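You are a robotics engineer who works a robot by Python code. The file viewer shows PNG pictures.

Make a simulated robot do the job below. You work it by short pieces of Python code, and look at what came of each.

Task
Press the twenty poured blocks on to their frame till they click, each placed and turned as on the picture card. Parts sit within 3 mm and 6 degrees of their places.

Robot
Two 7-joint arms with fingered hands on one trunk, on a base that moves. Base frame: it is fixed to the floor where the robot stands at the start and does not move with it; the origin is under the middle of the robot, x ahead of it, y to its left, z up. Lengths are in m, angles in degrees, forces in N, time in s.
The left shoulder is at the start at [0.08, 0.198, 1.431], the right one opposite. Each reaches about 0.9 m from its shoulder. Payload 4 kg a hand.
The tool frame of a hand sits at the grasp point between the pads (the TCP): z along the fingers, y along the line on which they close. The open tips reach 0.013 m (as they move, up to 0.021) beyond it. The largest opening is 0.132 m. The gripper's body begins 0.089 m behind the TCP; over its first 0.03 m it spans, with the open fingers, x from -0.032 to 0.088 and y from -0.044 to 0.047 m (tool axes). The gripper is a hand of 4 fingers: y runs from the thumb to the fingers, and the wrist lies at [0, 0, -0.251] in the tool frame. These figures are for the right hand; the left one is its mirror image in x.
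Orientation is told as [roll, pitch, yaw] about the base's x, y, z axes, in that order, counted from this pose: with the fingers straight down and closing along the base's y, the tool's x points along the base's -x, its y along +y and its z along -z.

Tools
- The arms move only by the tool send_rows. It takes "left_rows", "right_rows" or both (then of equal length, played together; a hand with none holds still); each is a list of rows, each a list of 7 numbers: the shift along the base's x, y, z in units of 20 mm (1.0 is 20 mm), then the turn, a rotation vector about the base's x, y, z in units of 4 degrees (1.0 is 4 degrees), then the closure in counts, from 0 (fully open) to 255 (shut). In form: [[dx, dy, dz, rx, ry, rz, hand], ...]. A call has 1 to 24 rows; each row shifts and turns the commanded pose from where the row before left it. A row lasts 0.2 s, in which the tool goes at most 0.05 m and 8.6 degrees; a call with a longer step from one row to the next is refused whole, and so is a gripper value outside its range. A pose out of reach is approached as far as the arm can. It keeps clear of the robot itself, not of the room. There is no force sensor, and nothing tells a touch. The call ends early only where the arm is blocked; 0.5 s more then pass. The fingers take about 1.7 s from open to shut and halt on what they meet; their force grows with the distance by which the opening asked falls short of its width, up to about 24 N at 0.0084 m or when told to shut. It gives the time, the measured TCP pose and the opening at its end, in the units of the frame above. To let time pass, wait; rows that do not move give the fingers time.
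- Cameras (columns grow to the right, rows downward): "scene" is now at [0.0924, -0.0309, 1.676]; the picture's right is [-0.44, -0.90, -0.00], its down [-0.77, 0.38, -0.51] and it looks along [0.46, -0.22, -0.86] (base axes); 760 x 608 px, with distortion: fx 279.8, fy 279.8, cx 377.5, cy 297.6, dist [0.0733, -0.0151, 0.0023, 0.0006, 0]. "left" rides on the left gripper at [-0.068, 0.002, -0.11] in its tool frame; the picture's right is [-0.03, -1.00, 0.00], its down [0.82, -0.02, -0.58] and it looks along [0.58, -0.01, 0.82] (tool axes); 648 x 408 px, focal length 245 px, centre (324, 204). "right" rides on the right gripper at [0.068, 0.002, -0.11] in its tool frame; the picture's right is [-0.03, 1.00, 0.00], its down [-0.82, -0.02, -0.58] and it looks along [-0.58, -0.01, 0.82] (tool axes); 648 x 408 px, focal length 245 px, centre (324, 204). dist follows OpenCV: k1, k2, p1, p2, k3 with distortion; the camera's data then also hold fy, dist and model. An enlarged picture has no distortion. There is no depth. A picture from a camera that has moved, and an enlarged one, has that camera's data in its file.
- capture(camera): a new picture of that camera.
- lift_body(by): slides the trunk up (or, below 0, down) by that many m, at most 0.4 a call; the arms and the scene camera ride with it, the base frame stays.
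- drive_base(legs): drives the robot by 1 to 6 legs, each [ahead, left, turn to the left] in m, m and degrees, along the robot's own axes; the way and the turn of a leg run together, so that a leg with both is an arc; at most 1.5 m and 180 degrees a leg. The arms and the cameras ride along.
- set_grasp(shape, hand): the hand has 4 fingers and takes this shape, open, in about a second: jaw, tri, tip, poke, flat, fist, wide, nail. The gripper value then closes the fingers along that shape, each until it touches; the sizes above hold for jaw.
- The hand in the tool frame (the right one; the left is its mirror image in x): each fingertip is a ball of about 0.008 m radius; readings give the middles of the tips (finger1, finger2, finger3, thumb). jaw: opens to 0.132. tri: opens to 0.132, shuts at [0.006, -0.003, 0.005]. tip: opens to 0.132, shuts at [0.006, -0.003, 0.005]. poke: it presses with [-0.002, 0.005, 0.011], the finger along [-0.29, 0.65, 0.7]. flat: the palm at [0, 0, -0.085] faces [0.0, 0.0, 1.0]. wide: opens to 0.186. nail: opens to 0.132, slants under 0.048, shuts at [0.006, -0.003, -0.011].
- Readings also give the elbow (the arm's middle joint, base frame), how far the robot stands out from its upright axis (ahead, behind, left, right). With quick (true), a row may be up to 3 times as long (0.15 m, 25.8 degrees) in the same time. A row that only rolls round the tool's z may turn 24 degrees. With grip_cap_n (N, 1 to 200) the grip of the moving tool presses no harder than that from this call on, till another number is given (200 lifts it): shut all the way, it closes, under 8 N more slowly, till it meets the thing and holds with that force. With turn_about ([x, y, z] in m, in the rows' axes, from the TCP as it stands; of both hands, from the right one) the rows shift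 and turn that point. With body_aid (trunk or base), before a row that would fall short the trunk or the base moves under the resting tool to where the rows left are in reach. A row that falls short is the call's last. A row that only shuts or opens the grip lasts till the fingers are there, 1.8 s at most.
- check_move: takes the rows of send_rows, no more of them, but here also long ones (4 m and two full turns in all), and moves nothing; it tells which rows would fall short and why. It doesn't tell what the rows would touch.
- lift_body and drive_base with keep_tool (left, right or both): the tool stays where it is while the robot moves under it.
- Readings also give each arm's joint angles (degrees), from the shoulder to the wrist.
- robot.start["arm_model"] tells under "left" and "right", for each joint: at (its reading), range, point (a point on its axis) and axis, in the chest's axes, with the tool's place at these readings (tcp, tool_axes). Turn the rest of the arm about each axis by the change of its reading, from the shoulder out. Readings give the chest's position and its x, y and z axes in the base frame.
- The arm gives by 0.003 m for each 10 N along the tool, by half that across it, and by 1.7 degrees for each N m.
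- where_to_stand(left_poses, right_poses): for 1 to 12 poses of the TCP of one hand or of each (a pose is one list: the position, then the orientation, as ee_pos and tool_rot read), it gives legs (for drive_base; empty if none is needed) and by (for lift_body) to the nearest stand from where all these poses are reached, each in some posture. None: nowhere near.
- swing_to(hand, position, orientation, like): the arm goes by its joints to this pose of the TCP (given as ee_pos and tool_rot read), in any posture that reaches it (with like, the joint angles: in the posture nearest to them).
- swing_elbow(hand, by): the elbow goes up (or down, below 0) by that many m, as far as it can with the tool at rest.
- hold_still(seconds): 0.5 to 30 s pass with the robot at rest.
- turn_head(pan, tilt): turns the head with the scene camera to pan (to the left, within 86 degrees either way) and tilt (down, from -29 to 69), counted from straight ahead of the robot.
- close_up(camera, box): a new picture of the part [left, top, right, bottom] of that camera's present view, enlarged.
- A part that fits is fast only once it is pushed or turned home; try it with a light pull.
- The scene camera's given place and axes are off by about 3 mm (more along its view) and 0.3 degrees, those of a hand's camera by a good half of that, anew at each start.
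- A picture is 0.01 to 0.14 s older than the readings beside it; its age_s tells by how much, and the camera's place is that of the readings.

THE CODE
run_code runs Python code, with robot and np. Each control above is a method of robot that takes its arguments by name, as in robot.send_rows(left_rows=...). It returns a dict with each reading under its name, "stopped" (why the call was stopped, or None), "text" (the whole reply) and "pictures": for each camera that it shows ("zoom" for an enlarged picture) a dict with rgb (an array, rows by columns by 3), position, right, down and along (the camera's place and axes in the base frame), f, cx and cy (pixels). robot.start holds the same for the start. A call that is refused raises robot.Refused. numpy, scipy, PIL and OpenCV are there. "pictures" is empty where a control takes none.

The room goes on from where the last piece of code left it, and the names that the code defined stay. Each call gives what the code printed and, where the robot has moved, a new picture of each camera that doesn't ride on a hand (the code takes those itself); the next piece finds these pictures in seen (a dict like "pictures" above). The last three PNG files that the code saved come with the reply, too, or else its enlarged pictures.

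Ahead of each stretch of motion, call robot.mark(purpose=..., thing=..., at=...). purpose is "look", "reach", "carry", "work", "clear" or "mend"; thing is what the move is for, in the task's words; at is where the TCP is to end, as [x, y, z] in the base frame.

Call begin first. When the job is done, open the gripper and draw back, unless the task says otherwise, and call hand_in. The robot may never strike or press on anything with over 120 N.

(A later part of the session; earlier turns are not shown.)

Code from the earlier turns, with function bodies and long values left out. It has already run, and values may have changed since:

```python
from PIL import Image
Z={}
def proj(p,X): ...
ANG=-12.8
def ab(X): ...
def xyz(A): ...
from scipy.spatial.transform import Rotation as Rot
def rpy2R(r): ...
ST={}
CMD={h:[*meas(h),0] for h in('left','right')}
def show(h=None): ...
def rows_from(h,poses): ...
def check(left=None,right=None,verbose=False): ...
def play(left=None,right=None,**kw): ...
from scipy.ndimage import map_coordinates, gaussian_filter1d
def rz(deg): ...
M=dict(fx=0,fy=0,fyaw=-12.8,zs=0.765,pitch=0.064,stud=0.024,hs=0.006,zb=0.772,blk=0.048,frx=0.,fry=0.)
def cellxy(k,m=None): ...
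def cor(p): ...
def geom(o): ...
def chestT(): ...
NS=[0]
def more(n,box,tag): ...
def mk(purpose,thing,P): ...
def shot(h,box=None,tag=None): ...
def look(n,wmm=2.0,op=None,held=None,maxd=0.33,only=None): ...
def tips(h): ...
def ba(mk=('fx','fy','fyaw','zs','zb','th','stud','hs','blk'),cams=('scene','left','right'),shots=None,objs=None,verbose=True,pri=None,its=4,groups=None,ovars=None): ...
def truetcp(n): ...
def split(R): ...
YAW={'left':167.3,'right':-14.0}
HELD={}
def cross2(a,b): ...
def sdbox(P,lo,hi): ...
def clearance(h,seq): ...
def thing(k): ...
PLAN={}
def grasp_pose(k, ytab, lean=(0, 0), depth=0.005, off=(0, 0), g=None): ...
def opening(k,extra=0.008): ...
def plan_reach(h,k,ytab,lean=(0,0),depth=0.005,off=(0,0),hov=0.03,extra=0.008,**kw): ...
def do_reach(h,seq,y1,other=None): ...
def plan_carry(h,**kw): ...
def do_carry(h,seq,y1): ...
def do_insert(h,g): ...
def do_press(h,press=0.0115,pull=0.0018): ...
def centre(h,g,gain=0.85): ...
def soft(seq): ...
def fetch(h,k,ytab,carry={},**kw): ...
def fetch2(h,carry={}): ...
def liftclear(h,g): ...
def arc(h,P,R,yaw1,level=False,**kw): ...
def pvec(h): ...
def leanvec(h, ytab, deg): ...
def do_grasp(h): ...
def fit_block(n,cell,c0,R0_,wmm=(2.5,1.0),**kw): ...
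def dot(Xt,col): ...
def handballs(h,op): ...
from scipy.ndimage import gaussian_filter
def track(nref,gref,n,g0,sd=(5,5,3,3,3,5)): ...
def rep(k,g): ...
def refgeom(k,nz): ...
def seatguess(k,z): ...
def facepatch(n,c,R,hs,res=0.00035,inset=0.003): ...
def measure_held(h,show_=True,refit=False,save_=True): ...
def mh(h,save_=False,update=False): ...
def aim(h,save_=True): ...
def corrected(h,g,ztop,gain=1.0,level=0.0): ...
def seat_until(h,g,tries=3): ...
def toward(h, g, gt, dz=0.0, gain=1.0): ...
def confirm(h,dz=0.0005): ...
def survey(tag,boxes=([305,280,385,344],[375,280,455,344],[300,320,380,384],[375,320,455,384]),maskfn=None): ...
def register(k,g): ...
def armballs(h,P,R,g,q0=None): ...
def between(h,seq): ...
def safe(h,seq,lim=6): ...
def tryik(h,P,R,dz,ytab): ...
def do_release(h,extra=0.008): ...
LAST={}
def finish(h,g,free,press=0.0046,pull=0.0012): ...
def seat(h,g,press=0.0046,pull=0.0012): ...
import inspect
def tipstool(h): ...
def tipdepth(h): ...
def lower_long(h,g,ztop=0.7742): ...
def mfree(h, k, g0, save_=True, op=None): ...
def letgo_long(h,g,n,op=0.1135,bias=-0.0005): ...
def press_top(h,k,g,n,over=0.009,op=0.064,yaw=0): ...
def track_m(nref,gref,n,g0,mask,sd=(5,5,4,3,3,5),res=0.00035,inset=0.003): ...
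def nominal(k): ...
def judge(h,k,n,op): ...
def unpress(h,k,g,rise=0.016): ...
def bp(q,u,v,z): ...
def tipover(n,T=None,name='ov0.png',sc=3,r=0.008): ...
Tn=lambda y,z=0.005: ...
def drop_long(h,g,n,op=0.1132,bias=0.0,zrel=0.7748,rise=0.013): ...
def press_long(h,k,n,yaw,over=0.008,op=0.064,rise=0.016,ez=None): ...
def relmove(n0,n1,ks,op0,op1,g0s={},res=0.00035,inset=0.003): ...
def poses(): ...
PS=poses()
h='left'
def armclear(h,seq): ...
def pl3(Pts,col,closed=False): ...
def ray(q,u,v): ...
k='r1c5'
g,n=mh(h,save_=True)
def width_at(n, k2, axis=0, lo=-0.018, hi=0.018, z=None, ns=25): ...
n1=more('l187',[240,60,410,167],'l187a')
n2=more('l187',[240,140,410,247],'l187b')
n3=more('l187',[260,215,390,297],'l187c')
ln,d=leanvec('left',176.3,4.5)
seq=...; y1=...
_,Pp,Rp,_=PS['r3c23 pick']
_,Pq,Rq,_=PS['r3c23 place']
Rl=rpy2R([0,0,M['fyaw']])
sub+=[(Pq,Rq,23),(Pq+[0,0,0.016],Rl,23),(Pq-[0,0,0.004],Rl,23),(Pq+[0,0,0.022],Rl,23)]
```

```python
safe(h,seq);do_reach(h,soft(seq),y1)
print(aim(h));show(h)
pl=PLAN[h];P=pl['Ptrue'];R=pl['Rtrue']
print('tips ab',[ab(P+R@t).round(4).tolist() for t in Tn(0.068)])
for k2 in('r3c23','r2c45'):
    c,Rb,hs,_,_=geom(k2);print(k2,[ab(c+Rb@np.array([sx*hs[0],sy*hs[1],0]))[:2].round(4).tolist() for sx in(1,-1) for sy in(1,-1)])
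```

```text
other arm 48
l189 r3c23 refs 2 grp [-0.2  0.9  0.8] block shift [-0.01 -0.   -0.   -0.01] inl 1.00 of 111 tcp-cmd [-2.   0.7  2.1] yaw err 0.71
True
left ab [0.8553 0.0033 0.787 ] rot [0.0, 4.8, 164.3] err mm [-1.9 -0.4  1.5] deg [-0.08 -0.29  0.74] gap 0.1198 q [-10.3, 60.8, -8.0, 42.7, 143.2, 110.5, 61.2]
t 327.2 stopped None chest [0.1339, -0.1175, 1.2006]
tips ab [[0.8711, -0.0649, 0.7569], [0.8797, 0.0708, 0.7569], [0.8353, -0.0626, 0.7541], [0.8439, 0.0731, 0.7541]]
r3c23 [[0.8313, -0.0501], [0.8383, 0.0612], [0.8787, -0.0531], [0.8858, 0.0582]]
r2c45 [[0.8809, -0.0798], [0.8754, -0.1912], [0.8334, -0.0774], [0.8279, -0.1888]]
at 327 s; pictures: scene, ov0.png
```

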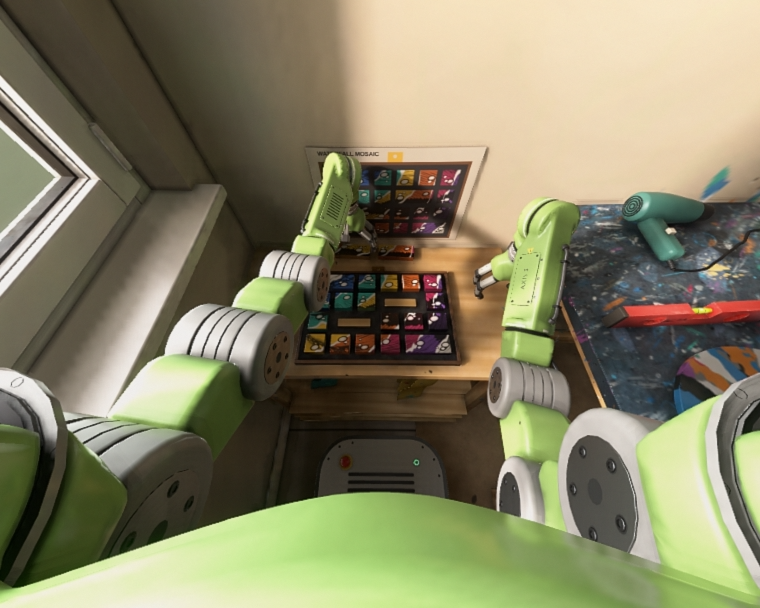

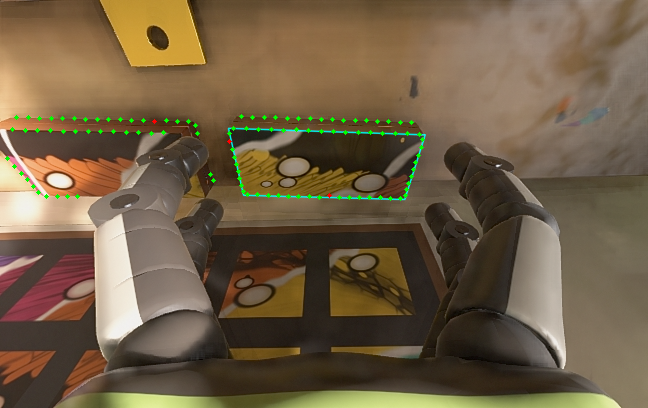

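```python
k='r3c23';pl['P'][:2]=pl['Ptrue'][:2]+(pl['P']-pl['Ptrue'])[:2]*0.7
do_grasp(h);tips(h);print(tipdepth(h));show(h)
seq,y1=plan_carry(h,y=0,level=True,rot=(0.12,0.97),up0=0.018,h0=0.04,h1=0.025,d0=xyz([-0.1,0,0.995]))
print([ (ab(s[0]).round(3).tolist(),round(split(s[1])[1]-ANG)) for s in seq]);print(armclear(h,seq))
safe(h,seq)
```

```text
gap 0.1074 read-cmd [0.2 0.3 2.3]
l190 refs 1 in hand [ 0.4 -0.3  3.5] moved by [-0.5  0.7 -0.1  0.1] inl 0.98
tips [[-17.7, 60.2, 5.8], [17.9, 59.7, 6.2], [17.0, -62.5, 5.1], [-18.5, -61.5, 6.0]]
[[ 18.   60.5  -3.7]
 [-17.5  60.   -1.3]
 [-16.7 -62.2  -0.3]
 [ 18.6 -61.2  -4. ]]
left ab [0.8587 0.0042 0.7607] rot [0.0, 4.6, 163.3] err mm [0.2 0.3 2.3] deg [-0.03 -0.1   0.46] gap 0.1074 q [-10.2, 64.6, -10.9, 34.7, 148.0, 100.6, 65.0]
t 329.7 stopped None chest [0.1337, -0.1177, 1.2006]
carry rows 26 yaw 176 -> 0 clear {'back wall': 12} zmax 0.811 reach True
[([0.857, 0.004, 0.771], 176), ([0.841, 0.003, 0.791], 176), ([0.816, 0.001, 0.799], 171), ([0.804, 0.001, 0.802], 163), ([0.793, -0.0, 0.804], 155), ([0.782, -0.001, 0.805], 147), ([0.772, -0.002, 0.807], 139), ([0.763, -0.002, 0.808], 131), ([0.754, -0.003, 0.808], 123), ([0.745, -0.003, 0.809], 115), ([0.736, -0.004, 0.81], 108), ([0.727, -0.005, 0.81], 100), ([0.719, -0.005, 0.81], 92), ([0.71, -0.006, 0.811], 84), ([0.702, -0.006, 0.811], 76), ([0.693, -0.007, 0.811], 68), ([0.684, -0.008, 0.811], 60), ([0.675, -0.008, 0.811], 52), ([0.666, -0.009, 0.811], 44), ([0.657, -0.009, 0.81], 36), ([0.647, -0.01, 0.809], 28), ([0.637, -0.011, 0.808], 20), ([0.626, -0.012, 0.807], 12), ([0.613, -0.012, 0.805], 4), ([0.599, -0.013, 0.796], 0), ([0.599, -0.013, 0.784], 0)]
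({'back wall': (12, 5)}, array([ -18.,  -18.,   71.,   56.,  119.,  150., -134.]))
other arm 242
at 330 s; pictures: scene, ov0.png
```

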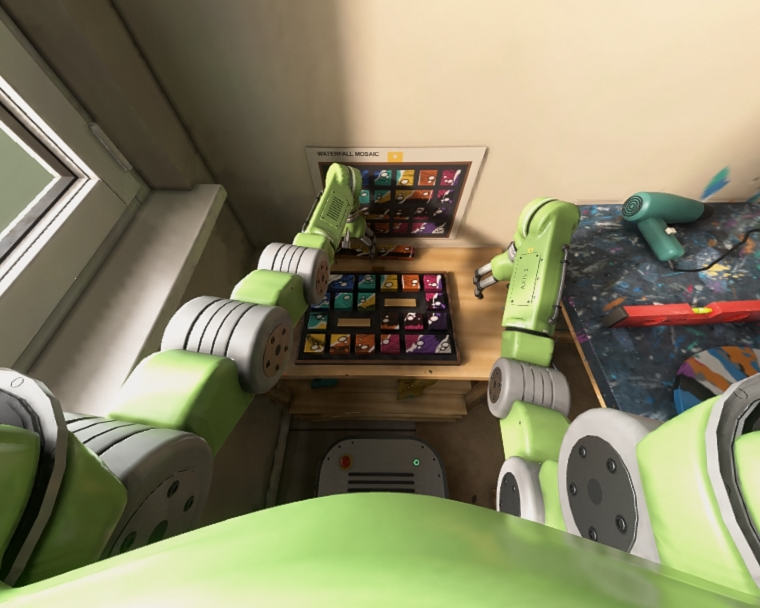

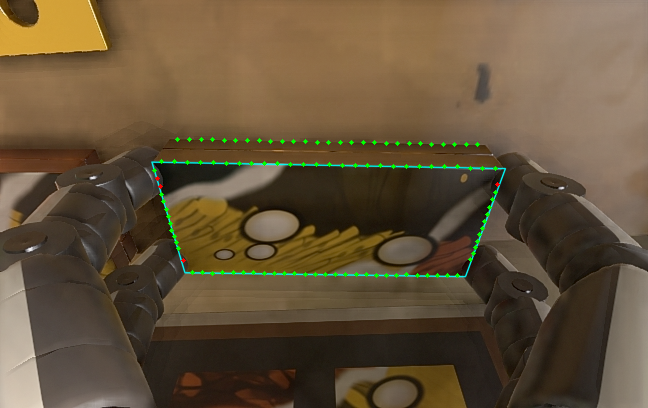

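```python
for rt in ((0.06,1.0),(0.03,1.0),(0.0,1.0)):
    seq,y1=plan_carry(h,y=0,level=True,rot=rt,up0=0.018,h0=0.04,h1=0.025,d0=xyz([-0.1,0,0.995]),w=8.5)
    if len(seq)<=24: break
s_=soft(seq) if len(seq)<24 else seq
print([ (ab(s[0]).round(3).tolist(),round(split(s[1])[1]-ANG)) for s in s_][:5]);print(max(np.linalg.norm(r[3:6])*4 for r in rows_from(h,s_)))
safe(h,s_,lim=10);do_carry(h,s_,y1)
g,n=mh(h,save_=True,update=True);show(h);print(tipdepth(h));print('elbow',ab(np.array(ST['left_elbow'])).round(3))
```

```text
carry rows 24 yaw 176 -> 0 clear {'back wall': 12} zmax 0.811 reach True
[([0.857, 0.004, 0.772], 176), ([0.84, 0.003, 0.792], 176), ([0.824, 0.002, 0.797], 167), ([0.811, 0.001, 0.8], 159), ([0.798, 0.0, 0.803], 150)]
8.384453212948422
other arm 242
l191 refs 10 inl 0.80 match 0.97 tcp-cmd [ 0.8 -0.5  2.4] ab [ 0.62 -0.24] z 782.04 tilt(a,b axes) [-0.16  1.35] yaw 0.58 in hand [ 0.6 -0.2  4. ]
left ab [ 0.5987 -0.0124  0.7862] rot [-0.1, 5.1, -12.3] err mm [0.2 1.  2.7] deg [0.03 0.61 0.56] gap 0.1076 q [-18.1, -16.6, 69.1, 57.1, 117.7, 152.4, -134.8]
t 334.9 stopped None chest [0.1322, -0.1168, 1.2042]
[[ 18.2  60.4  -3.1]
 [-17.4  59.9  -1. ]
 [-16.5 -62.3  -0. ]
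 [ 18.8 -61.3  -3.4]]
elbow [0.333 0.074 0.967]
at 335 s; pictures: scene, ov1.png, ov2.png
```

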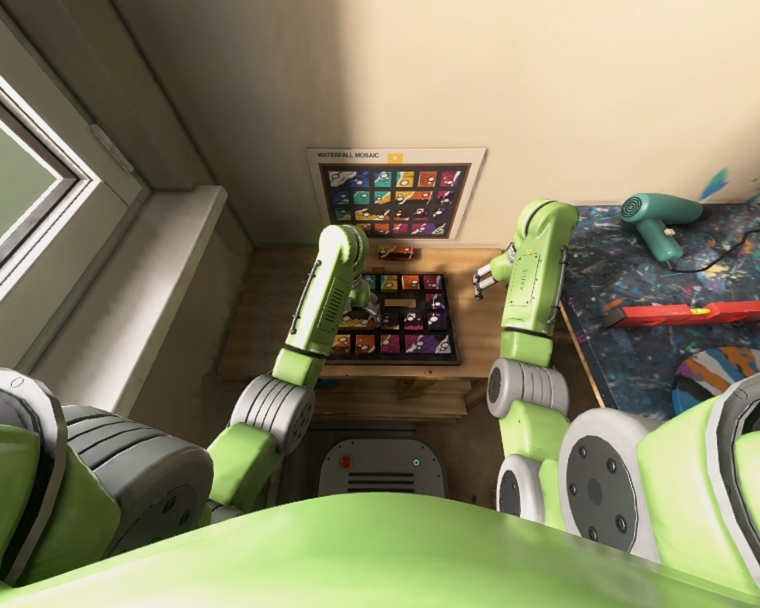

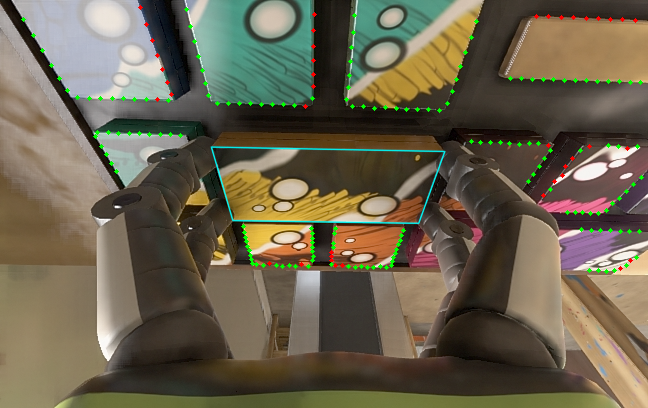

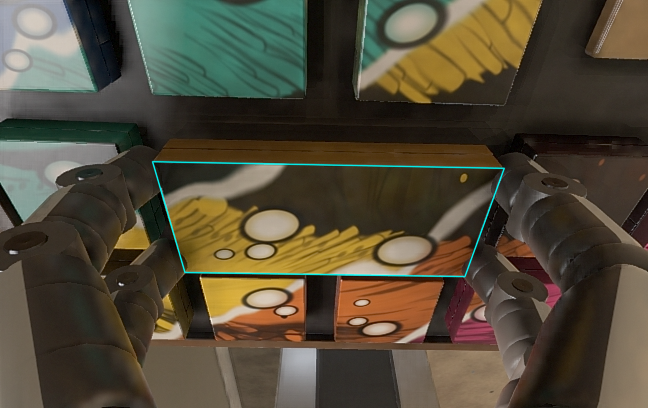

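```python
g,n=lower_long(h,g,0.7753)
def tiproom(h,k,n,op,nb,db=0,dz=0):
    p,R=truetcp(n);p=p+xyz([0,db,dz]);out={}
    for k2 in nb:
        c,Rb,hs,th,_=nominal(k2);X=((p+Tn(op/2+0.008)@R.T)-c)@Rb
        out[k2]=((sdbox(X,[-hs[0],-hs[1],-th],[hs[0],hs[1],0])-0.008).min()*1000).round(2)
    return out
p,R=truetcp(n);mid=p+R[:,2]*0.005;print('tips middle vs cell',ab((mid-cellxy(k))*1000).round(2),tiproom(h,k,n,0.1132,['r3c1','r3c4'],db=-ab(mid-cellxy(k))[1]))
```

```text
l192 refs 10 inl 0.81 match 0.97 tcp-cmd [-0.3  0.3  2.4] ab [-1.03  0.63] z 775.21 tilt(a,b axes) [-0.31  0.14] yaw -0.15 in hand [ 0.6 -0.1  4. ]
[[ 18.8  61.3  -3.5]
 [-17.5  61.6  -0.6]
 [-16.5 -62.4   0. ]
 [ 18.8 -61.4  -3.4]]
tips middle vs cell [ -0.52   0.75 774.16] {'r3c1': np.float64(0.47), 'r3c4': np.float64(0.62)}
at 336 s; pictures: scene, ov1.png, ov2.png
```

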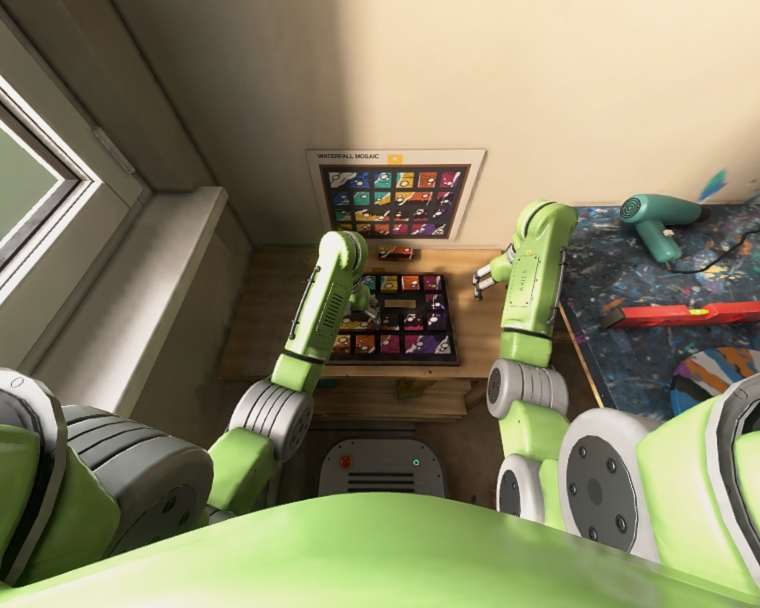

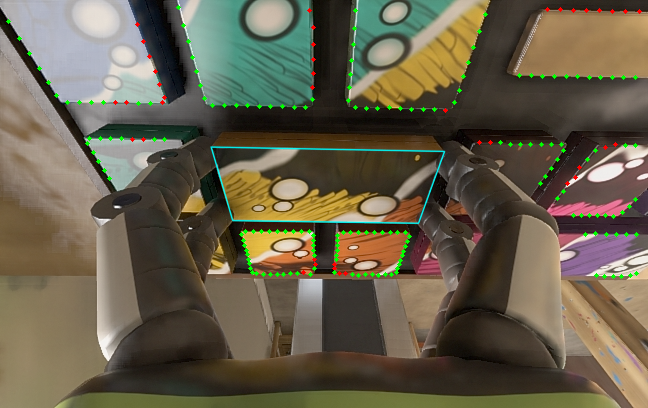

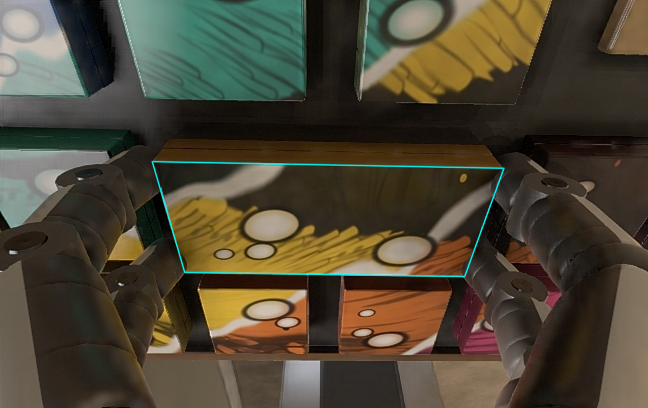

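```python
P,Rt=corrected(h,g,0.7752,0.8);mk('carry',thing(k),P);play(**{h:[(P,Rt,CMD[h][2])]})
g,n=mh(h,save_=False,update=True)
p,R=truetcp(n);mid=p+R[:,2]*0.005;print('tips middle vs cell',ab((mid-cellxy(k))*1000).round(2),tiproom(h,k,n,0.1129,['r3c1','r3c4']))
```

```text
l193 refs 10 inl 0.82 match 0.97 tcp-cmd [-0.4 -0.2  2.8] ab [-0.22 -0.46] z 775.59 tilt(a,b axes) [-0.23  0.1 ] yaw -0.12 in hand [ 0.6 -0.1  4. ]
tips middle vs cell [  0.3   -0.34 774.54] {'r3c1': np.float64(1.09), 'r3c4': np.float64(0.63)}
at 336 s; pictures: scene, 1000_zoom.png
```

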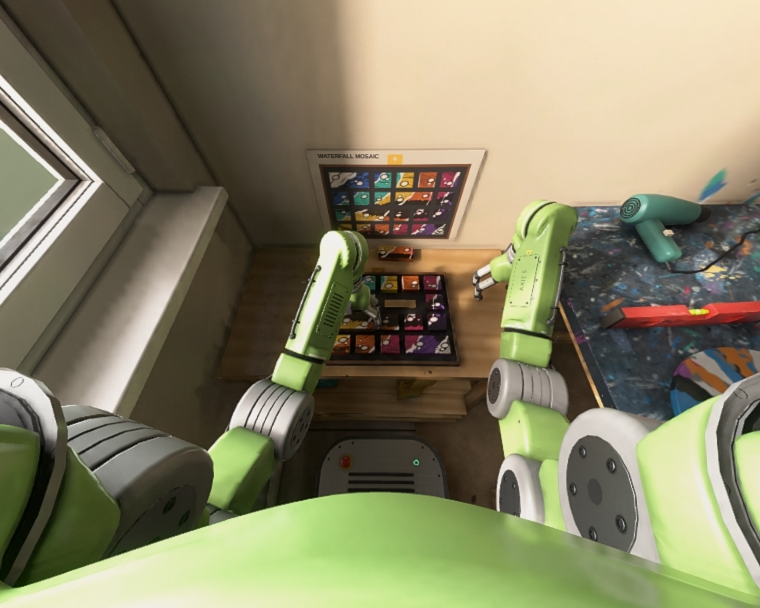

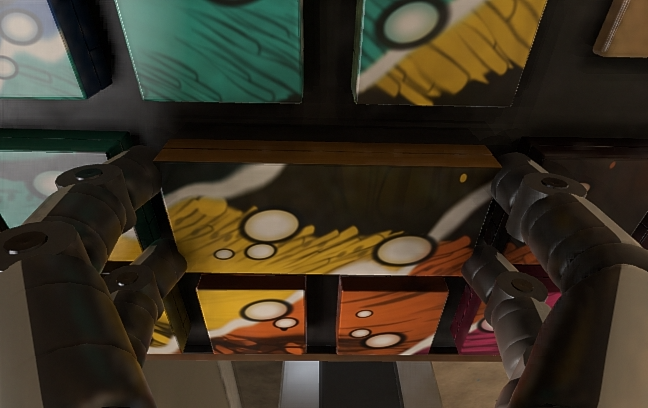

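```python
nb4=n
g,n=drop_long(h,g,n,op=0.1130,bias=-0.0001)
relmove(nb4,n,['r3c1','r3c4','r2c2','r2c3','r4c2','r4c3'],0.108,0.113)
```

```text
shift b 0.24
l194 refs 11 match 0.98 tcp-cmd [0.2 0.2 2.9] tcp vs cell [  1.1   0.5 792.7] ab [ 0.09 -0.28] z 769.97 tilt(a,b axes) [-0.05 -0.02] yaw -0.18
l194 texture match 0.98 part 1.00 ab [ 0.09 -0.28] z 769.97 tilt(a,b axes) [-0.05 -0.02] yaw -0.18
l194 edges inl 0.99 of 111 ab [ 0.26 -0.42] z 770.47 tilt(a,b axes) [0.1  0.18] yaw -0.30
r3c1 hidden
r3c4 hidden
r2c2 moved ab z [ 0.04  0.03 -0.15] yaw -0.07 part 0.79 match 0.97
r2c3 moved ab z [ 0.02 -0.01 -0.01] yaw -0.01 part 0.82 match 0.99
r4c2 moved ab z [-0.1   0.06 -0.2 ] yaw 0.01 part 1.00 match 0.99
r4c3 moved ab z [-0.05 -0.   -0.11] yaw -0.06 part 1.00 match 0.99
at 338 s; pictures: scene, ov1.png, ov2.png
```

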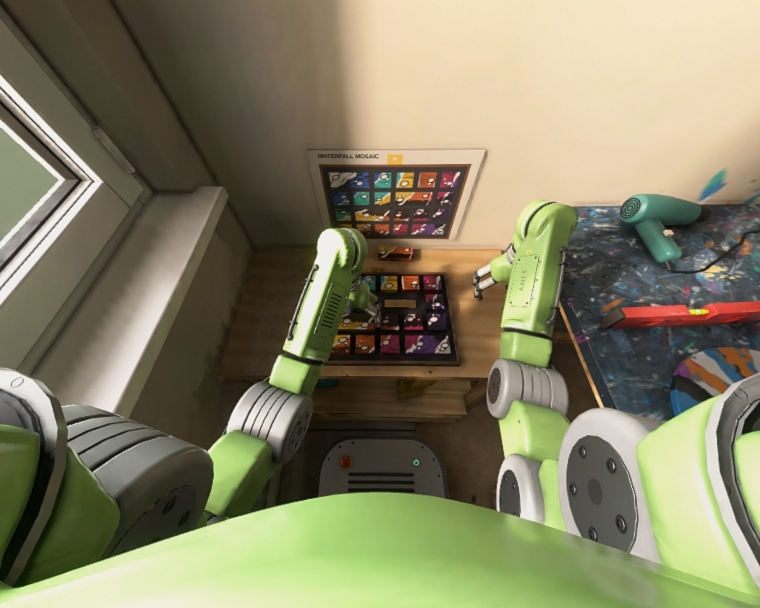

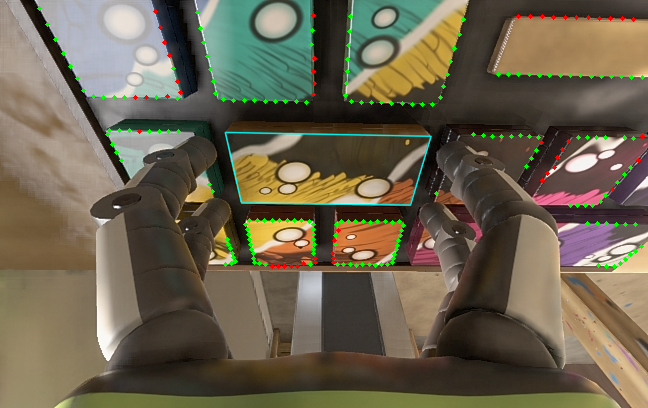

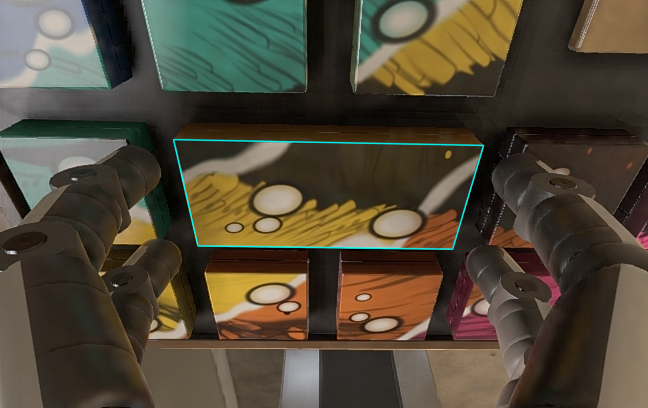

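```python
nb=n
g,n=press_long(h,k,n,0,over=0.0075,ez=0.0024)
relmove(nb+'z',n+'z',[k,'r2c2','r2c3','r4c2','r4c3'],0.113,0.064);show(h)
```

```text
pressed: reading-cmd z 11.2
l195 refs 11 match 0.81 tcp-cmd [-0.9  0.7  2.1] tcp vs cell [ -1.1   0.2 797.7] ab [ 0.12 -0.03] z 768.53 tilt(a,b axes) [0.48 0.85] yaw -0.60
l195 texture match 0.98 part 0.74 ab [0.15 0.04] z 768.72 tilt(a,b axes) [0.01 0.11] yaw -0.26
l195 edges inl 1.00 of 84 ab [ 0.3  -0.09] z 769.39 tilt(a,b axes) [-0.02  0.2 ] yaw -0.29
r3c23 moved ab z [ 0.13  0.33 -1.27] yaw -0.06 part 0.75 match 0.98
r2c2 moved ab z [0.11 0.01 0.03] yaw -0.05 part 0.46 match 0.97
r2c3 moved ab z [ 0.02 -0.04  0.11] yaw -0.09 part 0.50 match 0.99
r4c2 moved ab z [ 0.01  0.1  -0.1 ] yaw -0.06 part 0.76 match 1.00
r4c3 moved ab z [-0.02  0.08 -0.08] yaw -0.02 part 0.81 match 1.00
left ab [ 0.5949 -0.0131  0.7979] rot [0.0, -0.1, -12.4] err mm [-2.8  1.4  2.3] deg [-0.23  0.4   0.56] gap 0.0646 q [-19.3, -22.1, 70.9, 63.6, 120.2, 147.2, -130.2]
t 341.9 stopped None chest [0.1321, -0.1149, 1.2067]
at 342 s; pictures: scene, ov1.png, ov2.png
```

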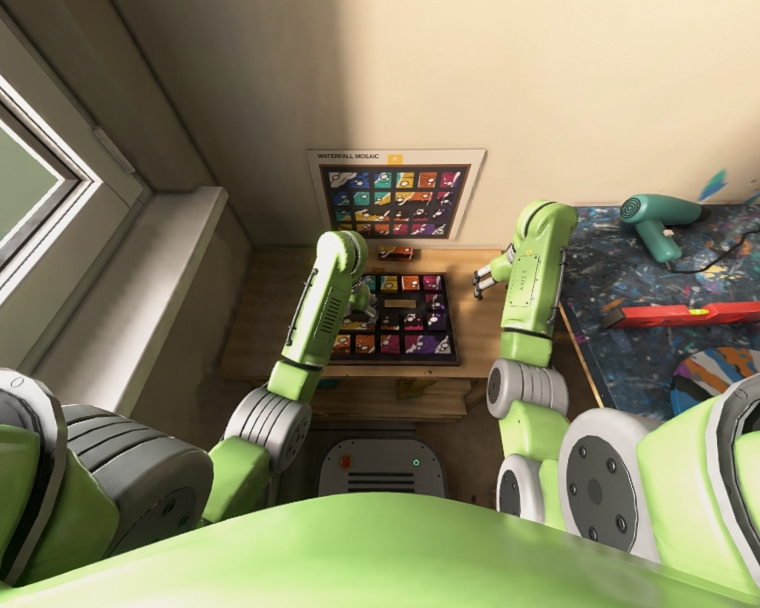

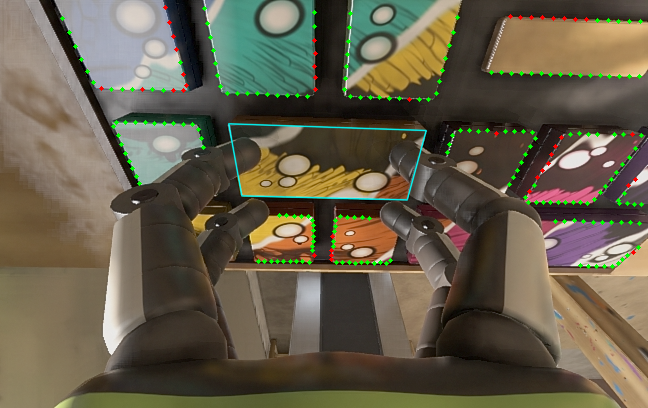

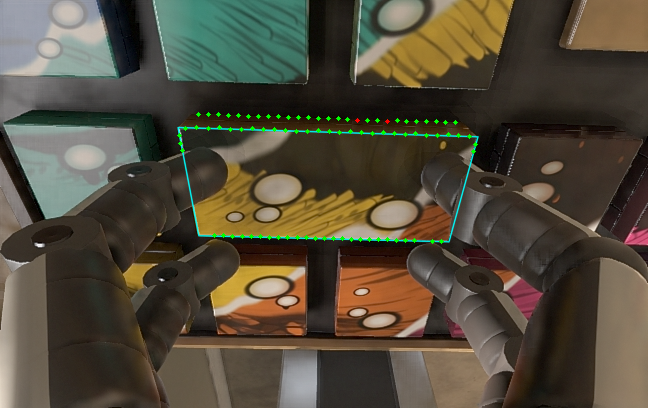

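```python
register(k,g);LAST['left']=HELD.pop('left')
relmove('r160z','l195z',['r3c1'],0.056,0.064);relmove('r166','l195',['r3c4','r3c5'],0.044,0.064);relmove('l191','l195',['r3c1','r3c4','r3c5'],0.108,0.064)
t_,Rc=chestT();h='right'
for deg in (4,5,6):
    ln,d=leanvec('right',-3,deg)
    seq,y1=plan_reach(h,'r2c45',-3,lean=ln,depth=0.0016,off=d*0.001,up0=0.0,h0=0.005,h1=0.02,gr=(0.1,0.7),hov=0.025)
    P,R,y=grasp_pose('r2c45',-3,ln,0.0016,d*0.001);print(deg,[ '%.3f/%.1f'%(tryik(h,P,R,dz,-3)[3],tryik(h,P,R,dz,-3)[1]) for dz in(0,-0.02,-0.04)])
print([ (ab(s[0]).round(3).tolist(),round(s[2])) for s in seq])
l_=xyz([-12,0,0]);Rp_=Rot.from_rotvec(np.radians([-l_[1],l_[0],0])).as_matrix()@rpy2R([0,0,ANG])
sL,yL=arc('left',xyz([0.60,0.16,0.85]),Rp_,ANG,g=0,up0=0.0,h0=0.03,h1=0.0,gr=(0.3,0.9))
print([ (ab(s[0]).round(3).tolist(),round(s[2])) for s in sL]);print(armclear('left',sL),check(left=sL))
```

```text
r3c1 moved ab z [-2.43  4.44 -5.6 ] yaw 0.37 part 0.57 match 0.77
r3c4 moved ab z [-0.08 -0.31 -0.3 ] yaw 0.18 part 0.42 match 0.96
r3c5 moved ab z [-0.21 -0.45 -0.48] yaw 0.05 part 0.87 match 0.96
r3c1 moved ab z [-0.28  0.87 -1.25] yaw 0.06 part 0.15 match 0.92
r3c4 hidden
r3c5 moved ab z [-0.02  0.05  0.01] yaw 0.02 part 0.90 match 1.00
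r2c45 rows 10 clear {'back wall': 14} zmax 0.811 reach True
4 ['0.647/1.2', '0.644/0.0', '0.639/0.0']
r2c45 rows 10 clear {'back wall': 18} zmax 0.811 reach True
5 ['0.646/0.0', '0.640/0.0', '0.635/0.0']
r2c45 rows 10 clear {'back wall': 18} zmax 0.811 reach True
6 ['0.642/0.0', '0.636/0.0', '0.631/0.0']
[([0.677, -0.38, 0.811], 131), ([0.691, -0.36, 0.811], 129), ([0.715, -0.328, 0.81], 105), ([0.739, -0.294, 0.809], 82), ([0.763, -0.26, 0.807], 58), ([0.787, -0.227, 0.804], 34), ([0.811, -0.193, 0.801], 23), ([0.834, -0.161, 0.796], 23), ([0.847, -0.142, 0.791], 23), ([0.853, -0.134, 0.785], 23)]
[([0.598, -0.008, 0.805], 131), ([0.598, 0.012, 0.816], 131), ([0.599, 0.049, 0.828], 118), ([0.599, 0.089, 0.837], 68), ([0.6, 0.126, 0.845], 20), ([0.6, 0.149, 0.848], 0), ([0.6, 0.16, 0.85], 0)]
({}, array([   8.,  -37.,   79.,   79.,  127.,  140., -152.])) True
at 342 s; pictures: scene
```

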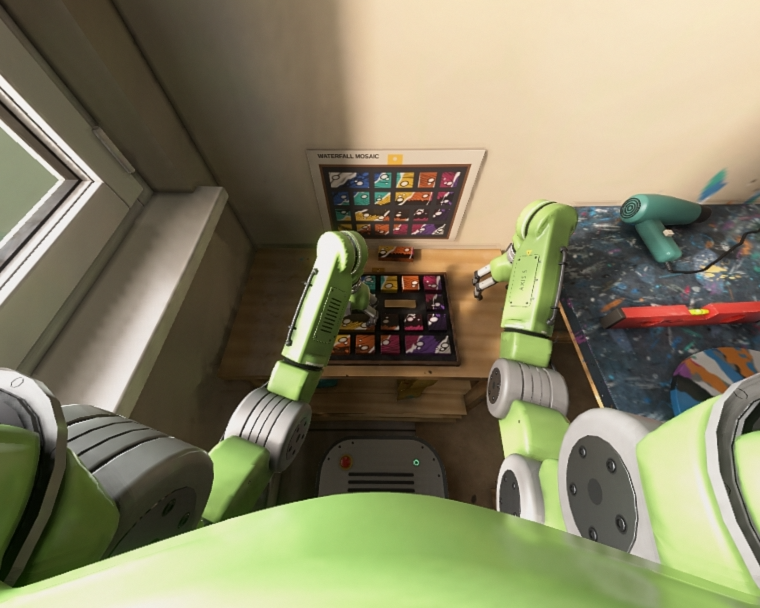

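```python
more('l195',[90,90,250,200],'l195a');more('l195',[420,95,580,205],'l195b')
ln,d=leanvec('right',-3,5.5)
seq,y1=plan_reach(h,'r2c45',-3,lean=ln,depth=0.0018,off=d*0.001,up0=0.0,h0=0.005,h1=0.02,gr=(0.1,0.7),hov=0.025)
# check arm-to-arm room row by row
s_=soft(seq);mn=9;qa=qb=None
for i in range(len(s_)):
    A,ra,qa=armballs('left',*sL[min(i,len(sL)-1)],q0=qa);B,rb,qb=armballs('right',*s_[i],q0=qb);mn=min(mn,(np.linalg.norm(A[:,None]-B[None],axis=-1)-ra[:,None]-rb[None]).min())
print('arms apart',mn);assert mn>0.03
do_reach(h,s_,y1,other={'left':sL});YAW['left']=yL
print(aim(h));show();print('elbows',ab(np.array(ST['right_elbow'])).round(3),ab(np.array(ST['left_elbow'])).round(3))
```

```text
r2c45 rows 10 clear {'back wall': 18} zmax 0.811 reach True
arms apart 0.23892674280866324
r196 r2c45 refs 1 grp [-0.4  0.  -0.9] block shift [ 0.01  0.02  0.   -0.15] inl 0.99 of 111 tcp-cmd [-1.6  1.2  3.3] yaw err -0.03
True
left ab [0.6003 0.1602 0.8523] rot [-0.4, -11.5, -12.4] err mm [0.4 0.1 2.3] deg [-0.27  0.57  0.32] gap 0.1301 q [8.5, -38.4, 82.9, 76.6, 127.0, 141.2, -152.6]
right ab [ 0.8535 -0.1327  0.7886] rot [0.2, -5.0, -15.6] err mm [0.9 1.4 3.3] deg [0.34 0.42 0.06] gap 0.1202 q [-13.9, 57.4, 4.2, 30.7, 145.6, 105.7, 73.5]
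t 345.4 stopped None chest [0.1334, -0.1159, 1.2017]
elbows [ 0.532 -0.216  1.066] [0.272 0.113 0.972]
at 345 s; pictures: scene, ov0.png
```

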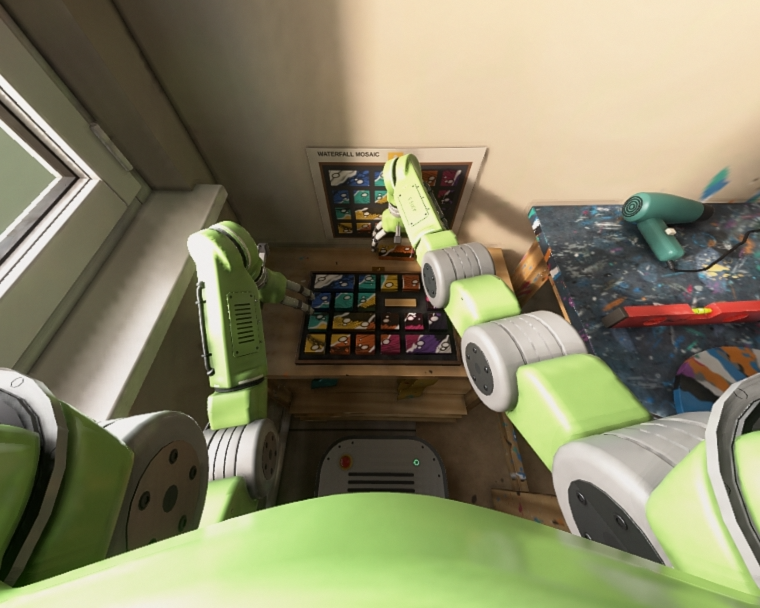

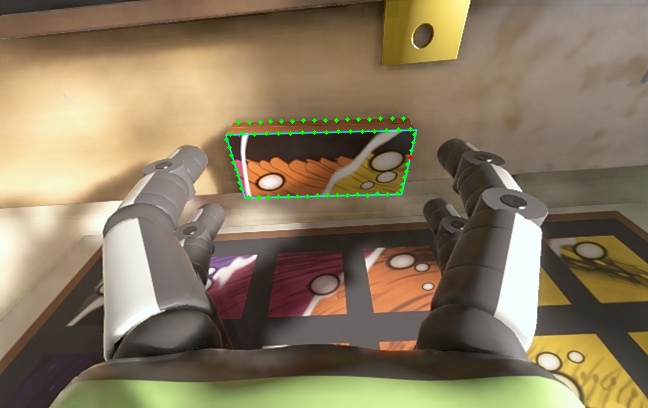

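```python
k='r2c45';pl=PLAN[h];pl['P'][:2]=pl['Ptrue'][:2]+(pl['P']-pl['Ptrue'])[:2]*0.7
pl['P'][2]+=0.0005
mk('reach',thing(k),pl['P']);p0=CMD[h][0];P=pl['P'];g0=CMD[h][2]
play(**{h:[(np.r_[p0[:2]+(P-p0)[:2]*min(1,s*2.2),p0[2]+(P-p0)[2]*s],pl['R'],g0) for s in (0.33,0.66,0.9,1.0)]})
n=shot(h);n2=more(n,[110,40,540,310],n+'z')
for w in (2.8,1.2):
    look(n,op=0.12,wmm=w);look(n2,op=0.12,wmm=w);ba(mk=(),cams=(),shots=[n,n2],objs=[],verbose=False,its=5)
p,R=truetcp(n);print('true-wanted',ab((p-pl['Ptrue'])*1000).round(2),'tcp-cmd',((p-CMD[h][0])*1000).round(1))
gq=pl['g'];print((((p+Tn(0.068)@R.T)-gq[0])@gq[1]*1000).round(1));show(h)
```

```text
true-wanted [-0.68  0.14 -0.53] tcp-cmd [-1.7  1.2  2.3]
[[-19.7  68.1  -4. ]
 [-19.6 -67.9  -4. ]
 [ 16.1  68.1  -0.7]
 [ 16.3 -67.9  -0.7]]
right ab [ 0.8528 -0.1335  0.7596] rot [0.1, -5.1, -15.7] err mm [-1.1  1.6  2.2] deg [0.21 0.36 0.07] gap 0.1202 q [-13.9, 62.1, -2.1, 25.3, 149.9, 96.0, 78.1]
t 346.5 stopped None chest [0.133, -0.1158, 1.2036]
at 347 s; pictures: scene, 1031_zoom.png
```

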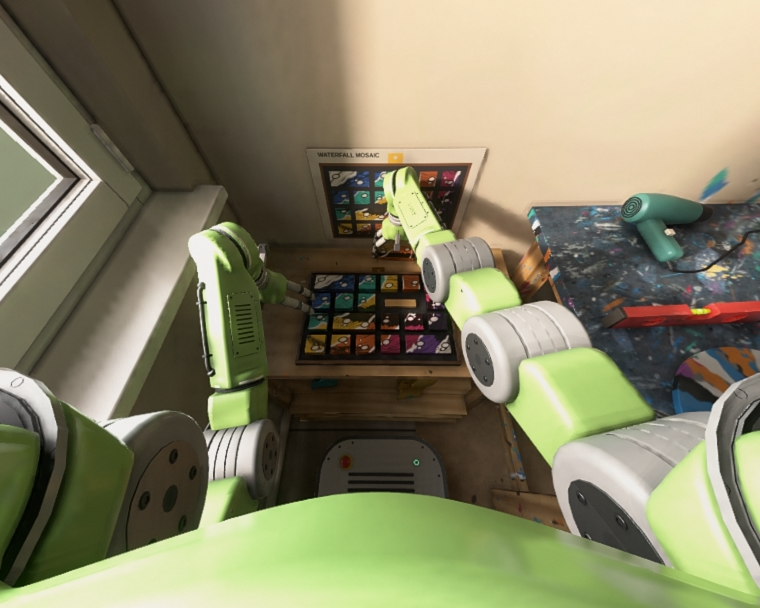

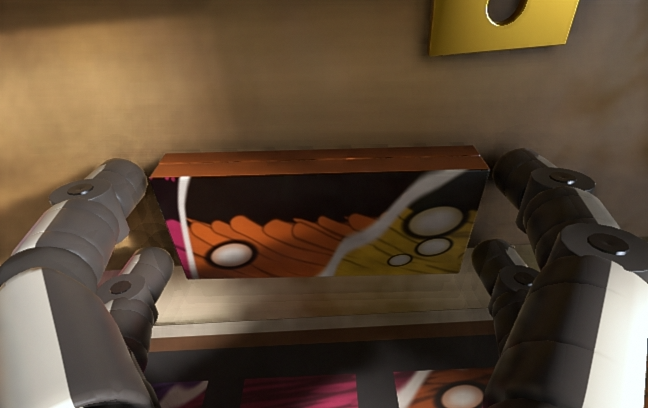

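```python
src=inspect.getsource(do_grasp).replace('def do_grasp(h):','def do_close(h):').replace('(0.33,0.66,0.9,1.0)','(1.0,)');exec(src)
pl['P']=CMD[h][0]+xyz([0.0004,0,0.0006]);pl['Ptrue']=p+xyz([0.0004,0,0.0006]);pl['Rtrue']=R
do_close(h);print(tipdepth(h))
seq,y1=plan_carry(h,level=True,rot=(0.15,0.95),up0=0.016,h0=0.04,h1=0.022,d0=xyz([-0.1,0,0.995]))
print([ (ab(s[0]).round(3).tolist()) for s in seq])
safe(h,seq)
assert HELD[h]['t'][2]<0.0048
do_carry(h,soft(seq),y1)
g,n=mh(h,save_=True,update=True);show(h);print(tipdepth(h))
```

```text
gap 0.1076 read-cmd [-1.6  1.   3.2]
r198 refs 0 in hand [-1.5 -0.5  3.4] moved by [-0.1 -0.7  0.   0.1] inl 0.95
[[-20.2  60.7  -4.5]
 [ 16.4  60.4  -1.2]
 [ 16.  -60.6  -1.1]
 [-20.3 -60.8  -4.5]]
carry rows 8 yaw -3 -> 0 clear {'back wall': 17} zmax 0.809 reach True
[[0.853, -0.135, 0.77], [0.84, -0.135, 0.789], [0.802, -0.136, 0.802], [0.761, -0.138, 0.807], [0.72, -0.139, 0.809], [0.68, -0.14, 0.805], [0.66, -0.141, 0.795], [0.66, -0.141, 0.783]]
other arm 150
r199 refs 10 inl 0.87 match 0.97 tcp-cmd [-1.3 -0.3  1.4] ab [-0.84 -0.84] z 780.74 tilt(a,b axes) [ 0.11 -0.11] yaw -0.14 in hand [-1.9 -0.7  4.1]
right ab [ 0.6587 -0.1411  0.7848] rot [0.2, -4.8, -12.7] err mm [-1.5  0.4  1.6] deg [0.28 0.36 0.12] gap 0.1086 q [-18.9, -1.8, 44.9, 72.3, 122.4, 143.4, 52.2]
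t 351.0 stopped None chest [0.1326, -0.1153, 1.2031]
[[-19.7  62.1  -3.7]
 [ 16.3  62.8  -0.3]
 [ 16.  -61.7  -1. ]
 [-20.1 -61.4  -4. ]]
at 351 s; pictures: scene, ov0.png, ov1.png, ov2.png
```

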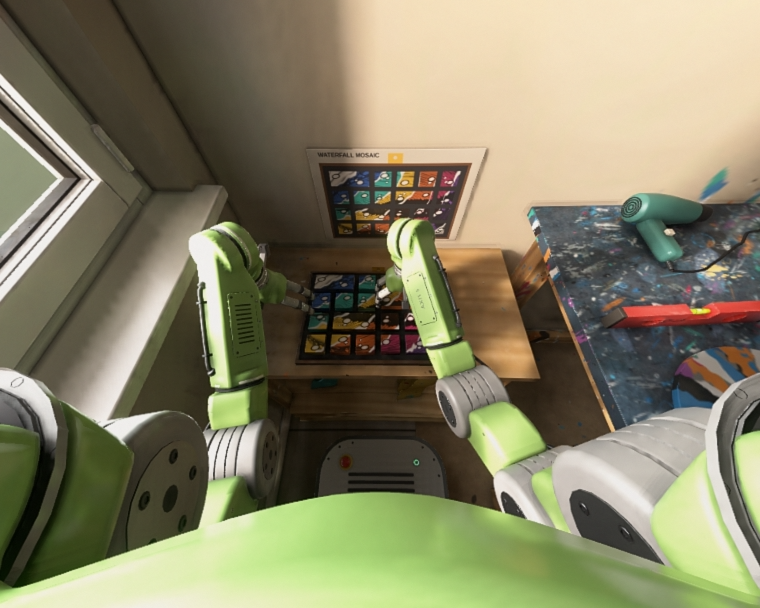

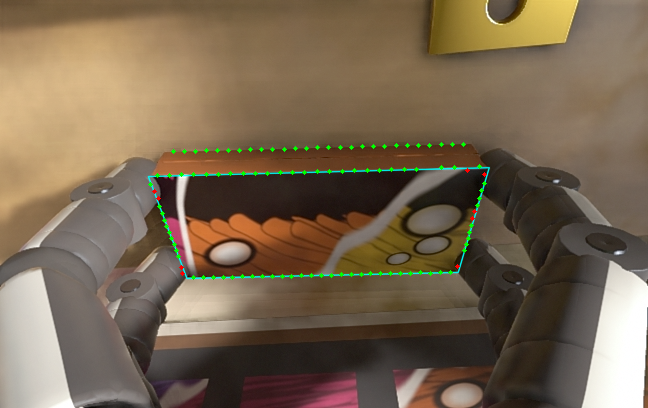

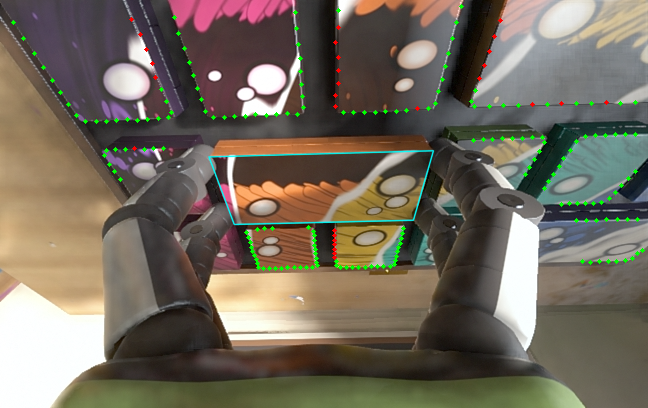

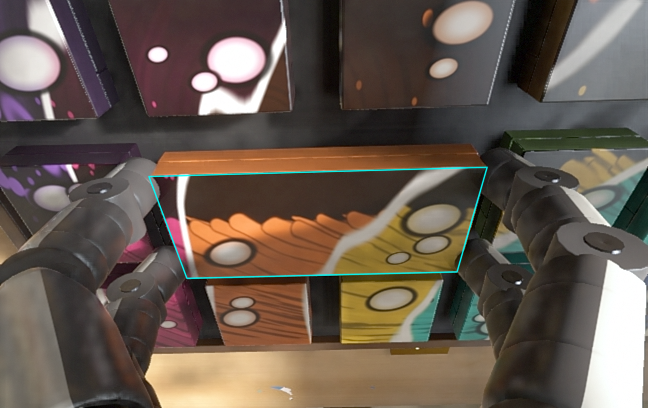

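```python
nh=n
g,n=lower_long(h,g,0.7752)
p,R=truetcp(n);mid=p+R[:,2]*0.005;print('tips middle vs cell',ab((mid-cellxy(k))*1000).round(2),tiproom(h,k,n,0.1132,['r2c3','r2c6']),tiproom(h,k,n,0.1132,['r2c3','r2c6'],db=-ab(mid-cellxy(k))[1]))
```

```text
r200 refs 10 inl 0.90 match 0.97 tcp-cmd [-1.3  0.4  2.1] ab [-0.31  0.52] z 775.85 tilt(a,b axes) [ 0.12 -0.12] yaw -0.10 in hand [-1.9 -0.8  4.1]
[[-19.8  62.2  -3.7]
 [ 16.3  62.9  -0.3]
 [ 16.  -61.6  -1. ]
 [-20.1 -61.3  -4. ]]
tips middle vs cell [ -2.08   1.31 774.81] {'r2c3': np.float64(-0.25), 'r2c6': np.float64(1.83)} {'r2c3': np.float64(0.85), 'r2c6': np.float64(0.64)}
at 352 s; pictures: scene, ov1.png, ov2.png
```

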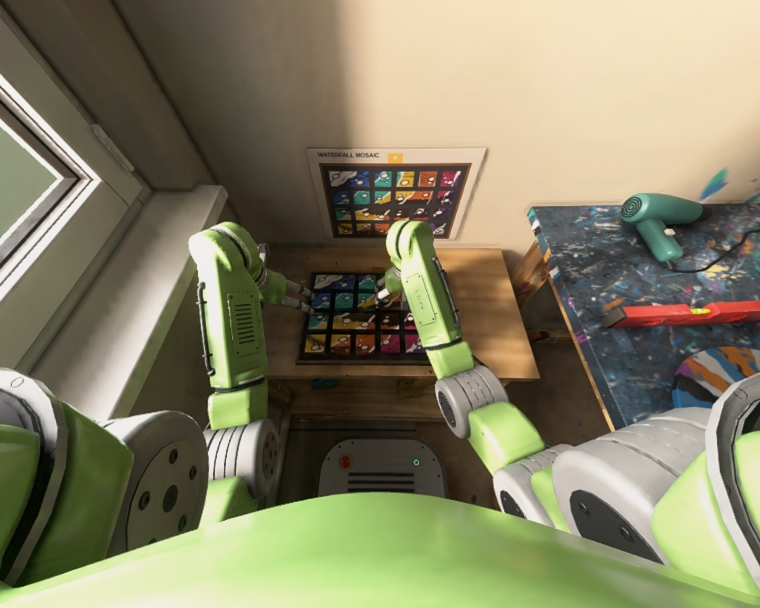

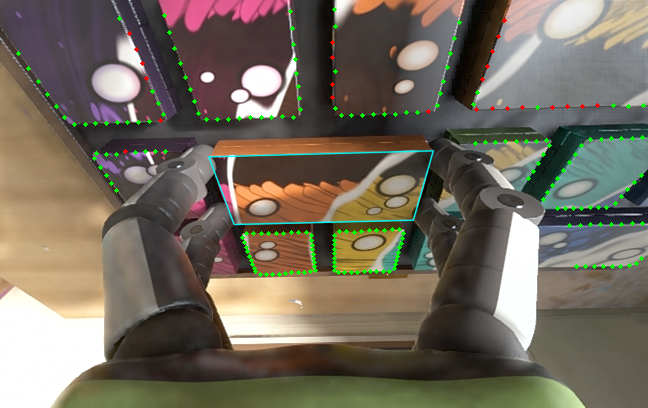

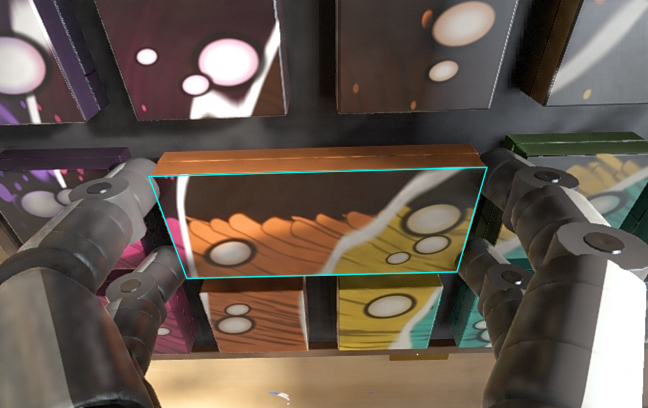

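```python
P=CMD[h][0]+xyz([0.0002,-0.001,-0.0004]);mk('carry',thing(k),P);play(**{h:[(P,CMD[h][1],CMD[h][2])]})
g,n=mh(h,save_=False,update=True)
p,R=truetcp(n);mid=p+R[:,2]*0.005;print('tips middle vs cell',ab((mid-cellxy(k))*1000).round(2),tiproom(h,k,n,0.1130,['r2c3','r2c6']))
```

```text
r201 refs 10 inl 0.88 match 0.97 tcp-cmd [-1.2  1.5  2.7] ab [-0.28  0.55] z 776.06 tilt(a,b axes) [ 0.12 -0.12] yaw -0.12 in hand [-1.9 -0.8  4.1]
tips middle vs cell [ -2.05   1.34 775.02] {'r2c3': np.float64(-0.08), 'r2c6': np.float64(2.04)}
at 352 s; pictures: scene, 1051_zoom.png
```

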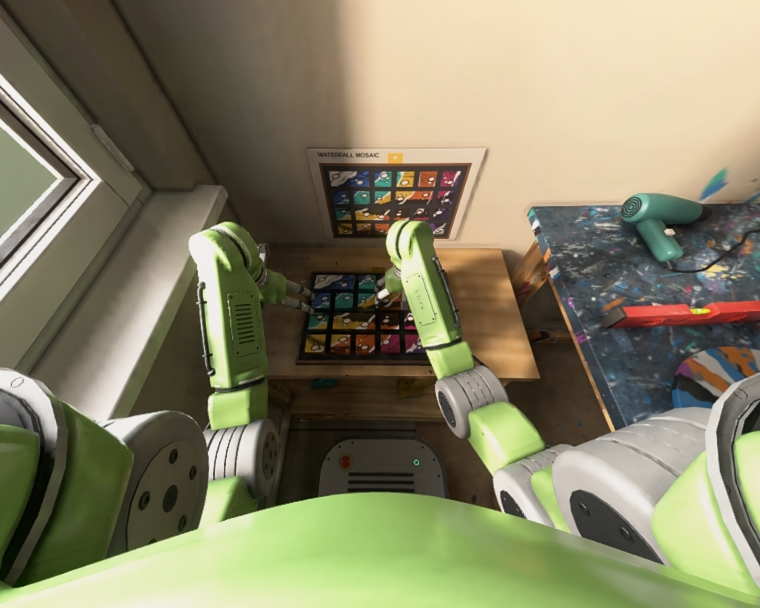

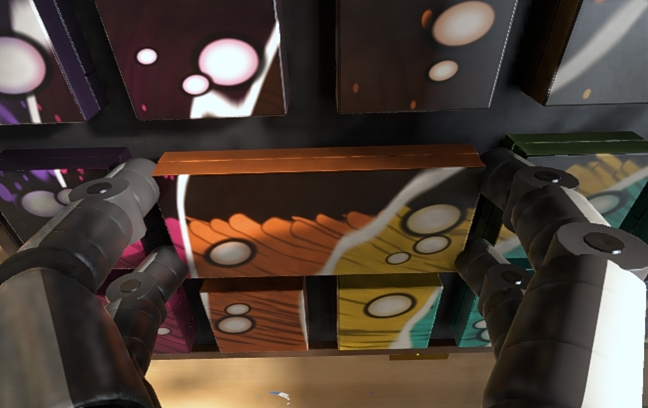

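```python
P=CMD[h][0]+xyz([0.0,-0.001,0.0]);mk('carry',thing(k),P);play(**{h:[(P,CMD[h][1],CMD[h][2])]})
g,n=mh(h,save_=False,update=True)
p,R=truetcp(n);mid=p+R[:,2]*0.005;print('tips middle vs cell',ab((mid-cellxy(k))*1000).round(2),tiproom(h,k,n,0.1130,['r2c3','r2c6']))
```

```text
r202 refs 10 inl 0.85 match 0.97 tcp-cmd [-1.3  1.4  1.9] ab [-0.35 -0.49] z 775.24 tilt(a,b axes) [ 0.09 -0.16] yaw -0.14 in hand [-1.9 -0.8  4.1]
tips middle vs cell [ -2.12   0.28 774.2 ] {'r2c3': np.float64(0.37), 'r2c6': np.float64(0.75)}
at 353 s; pictures: scene, 1056_zoom.png
```

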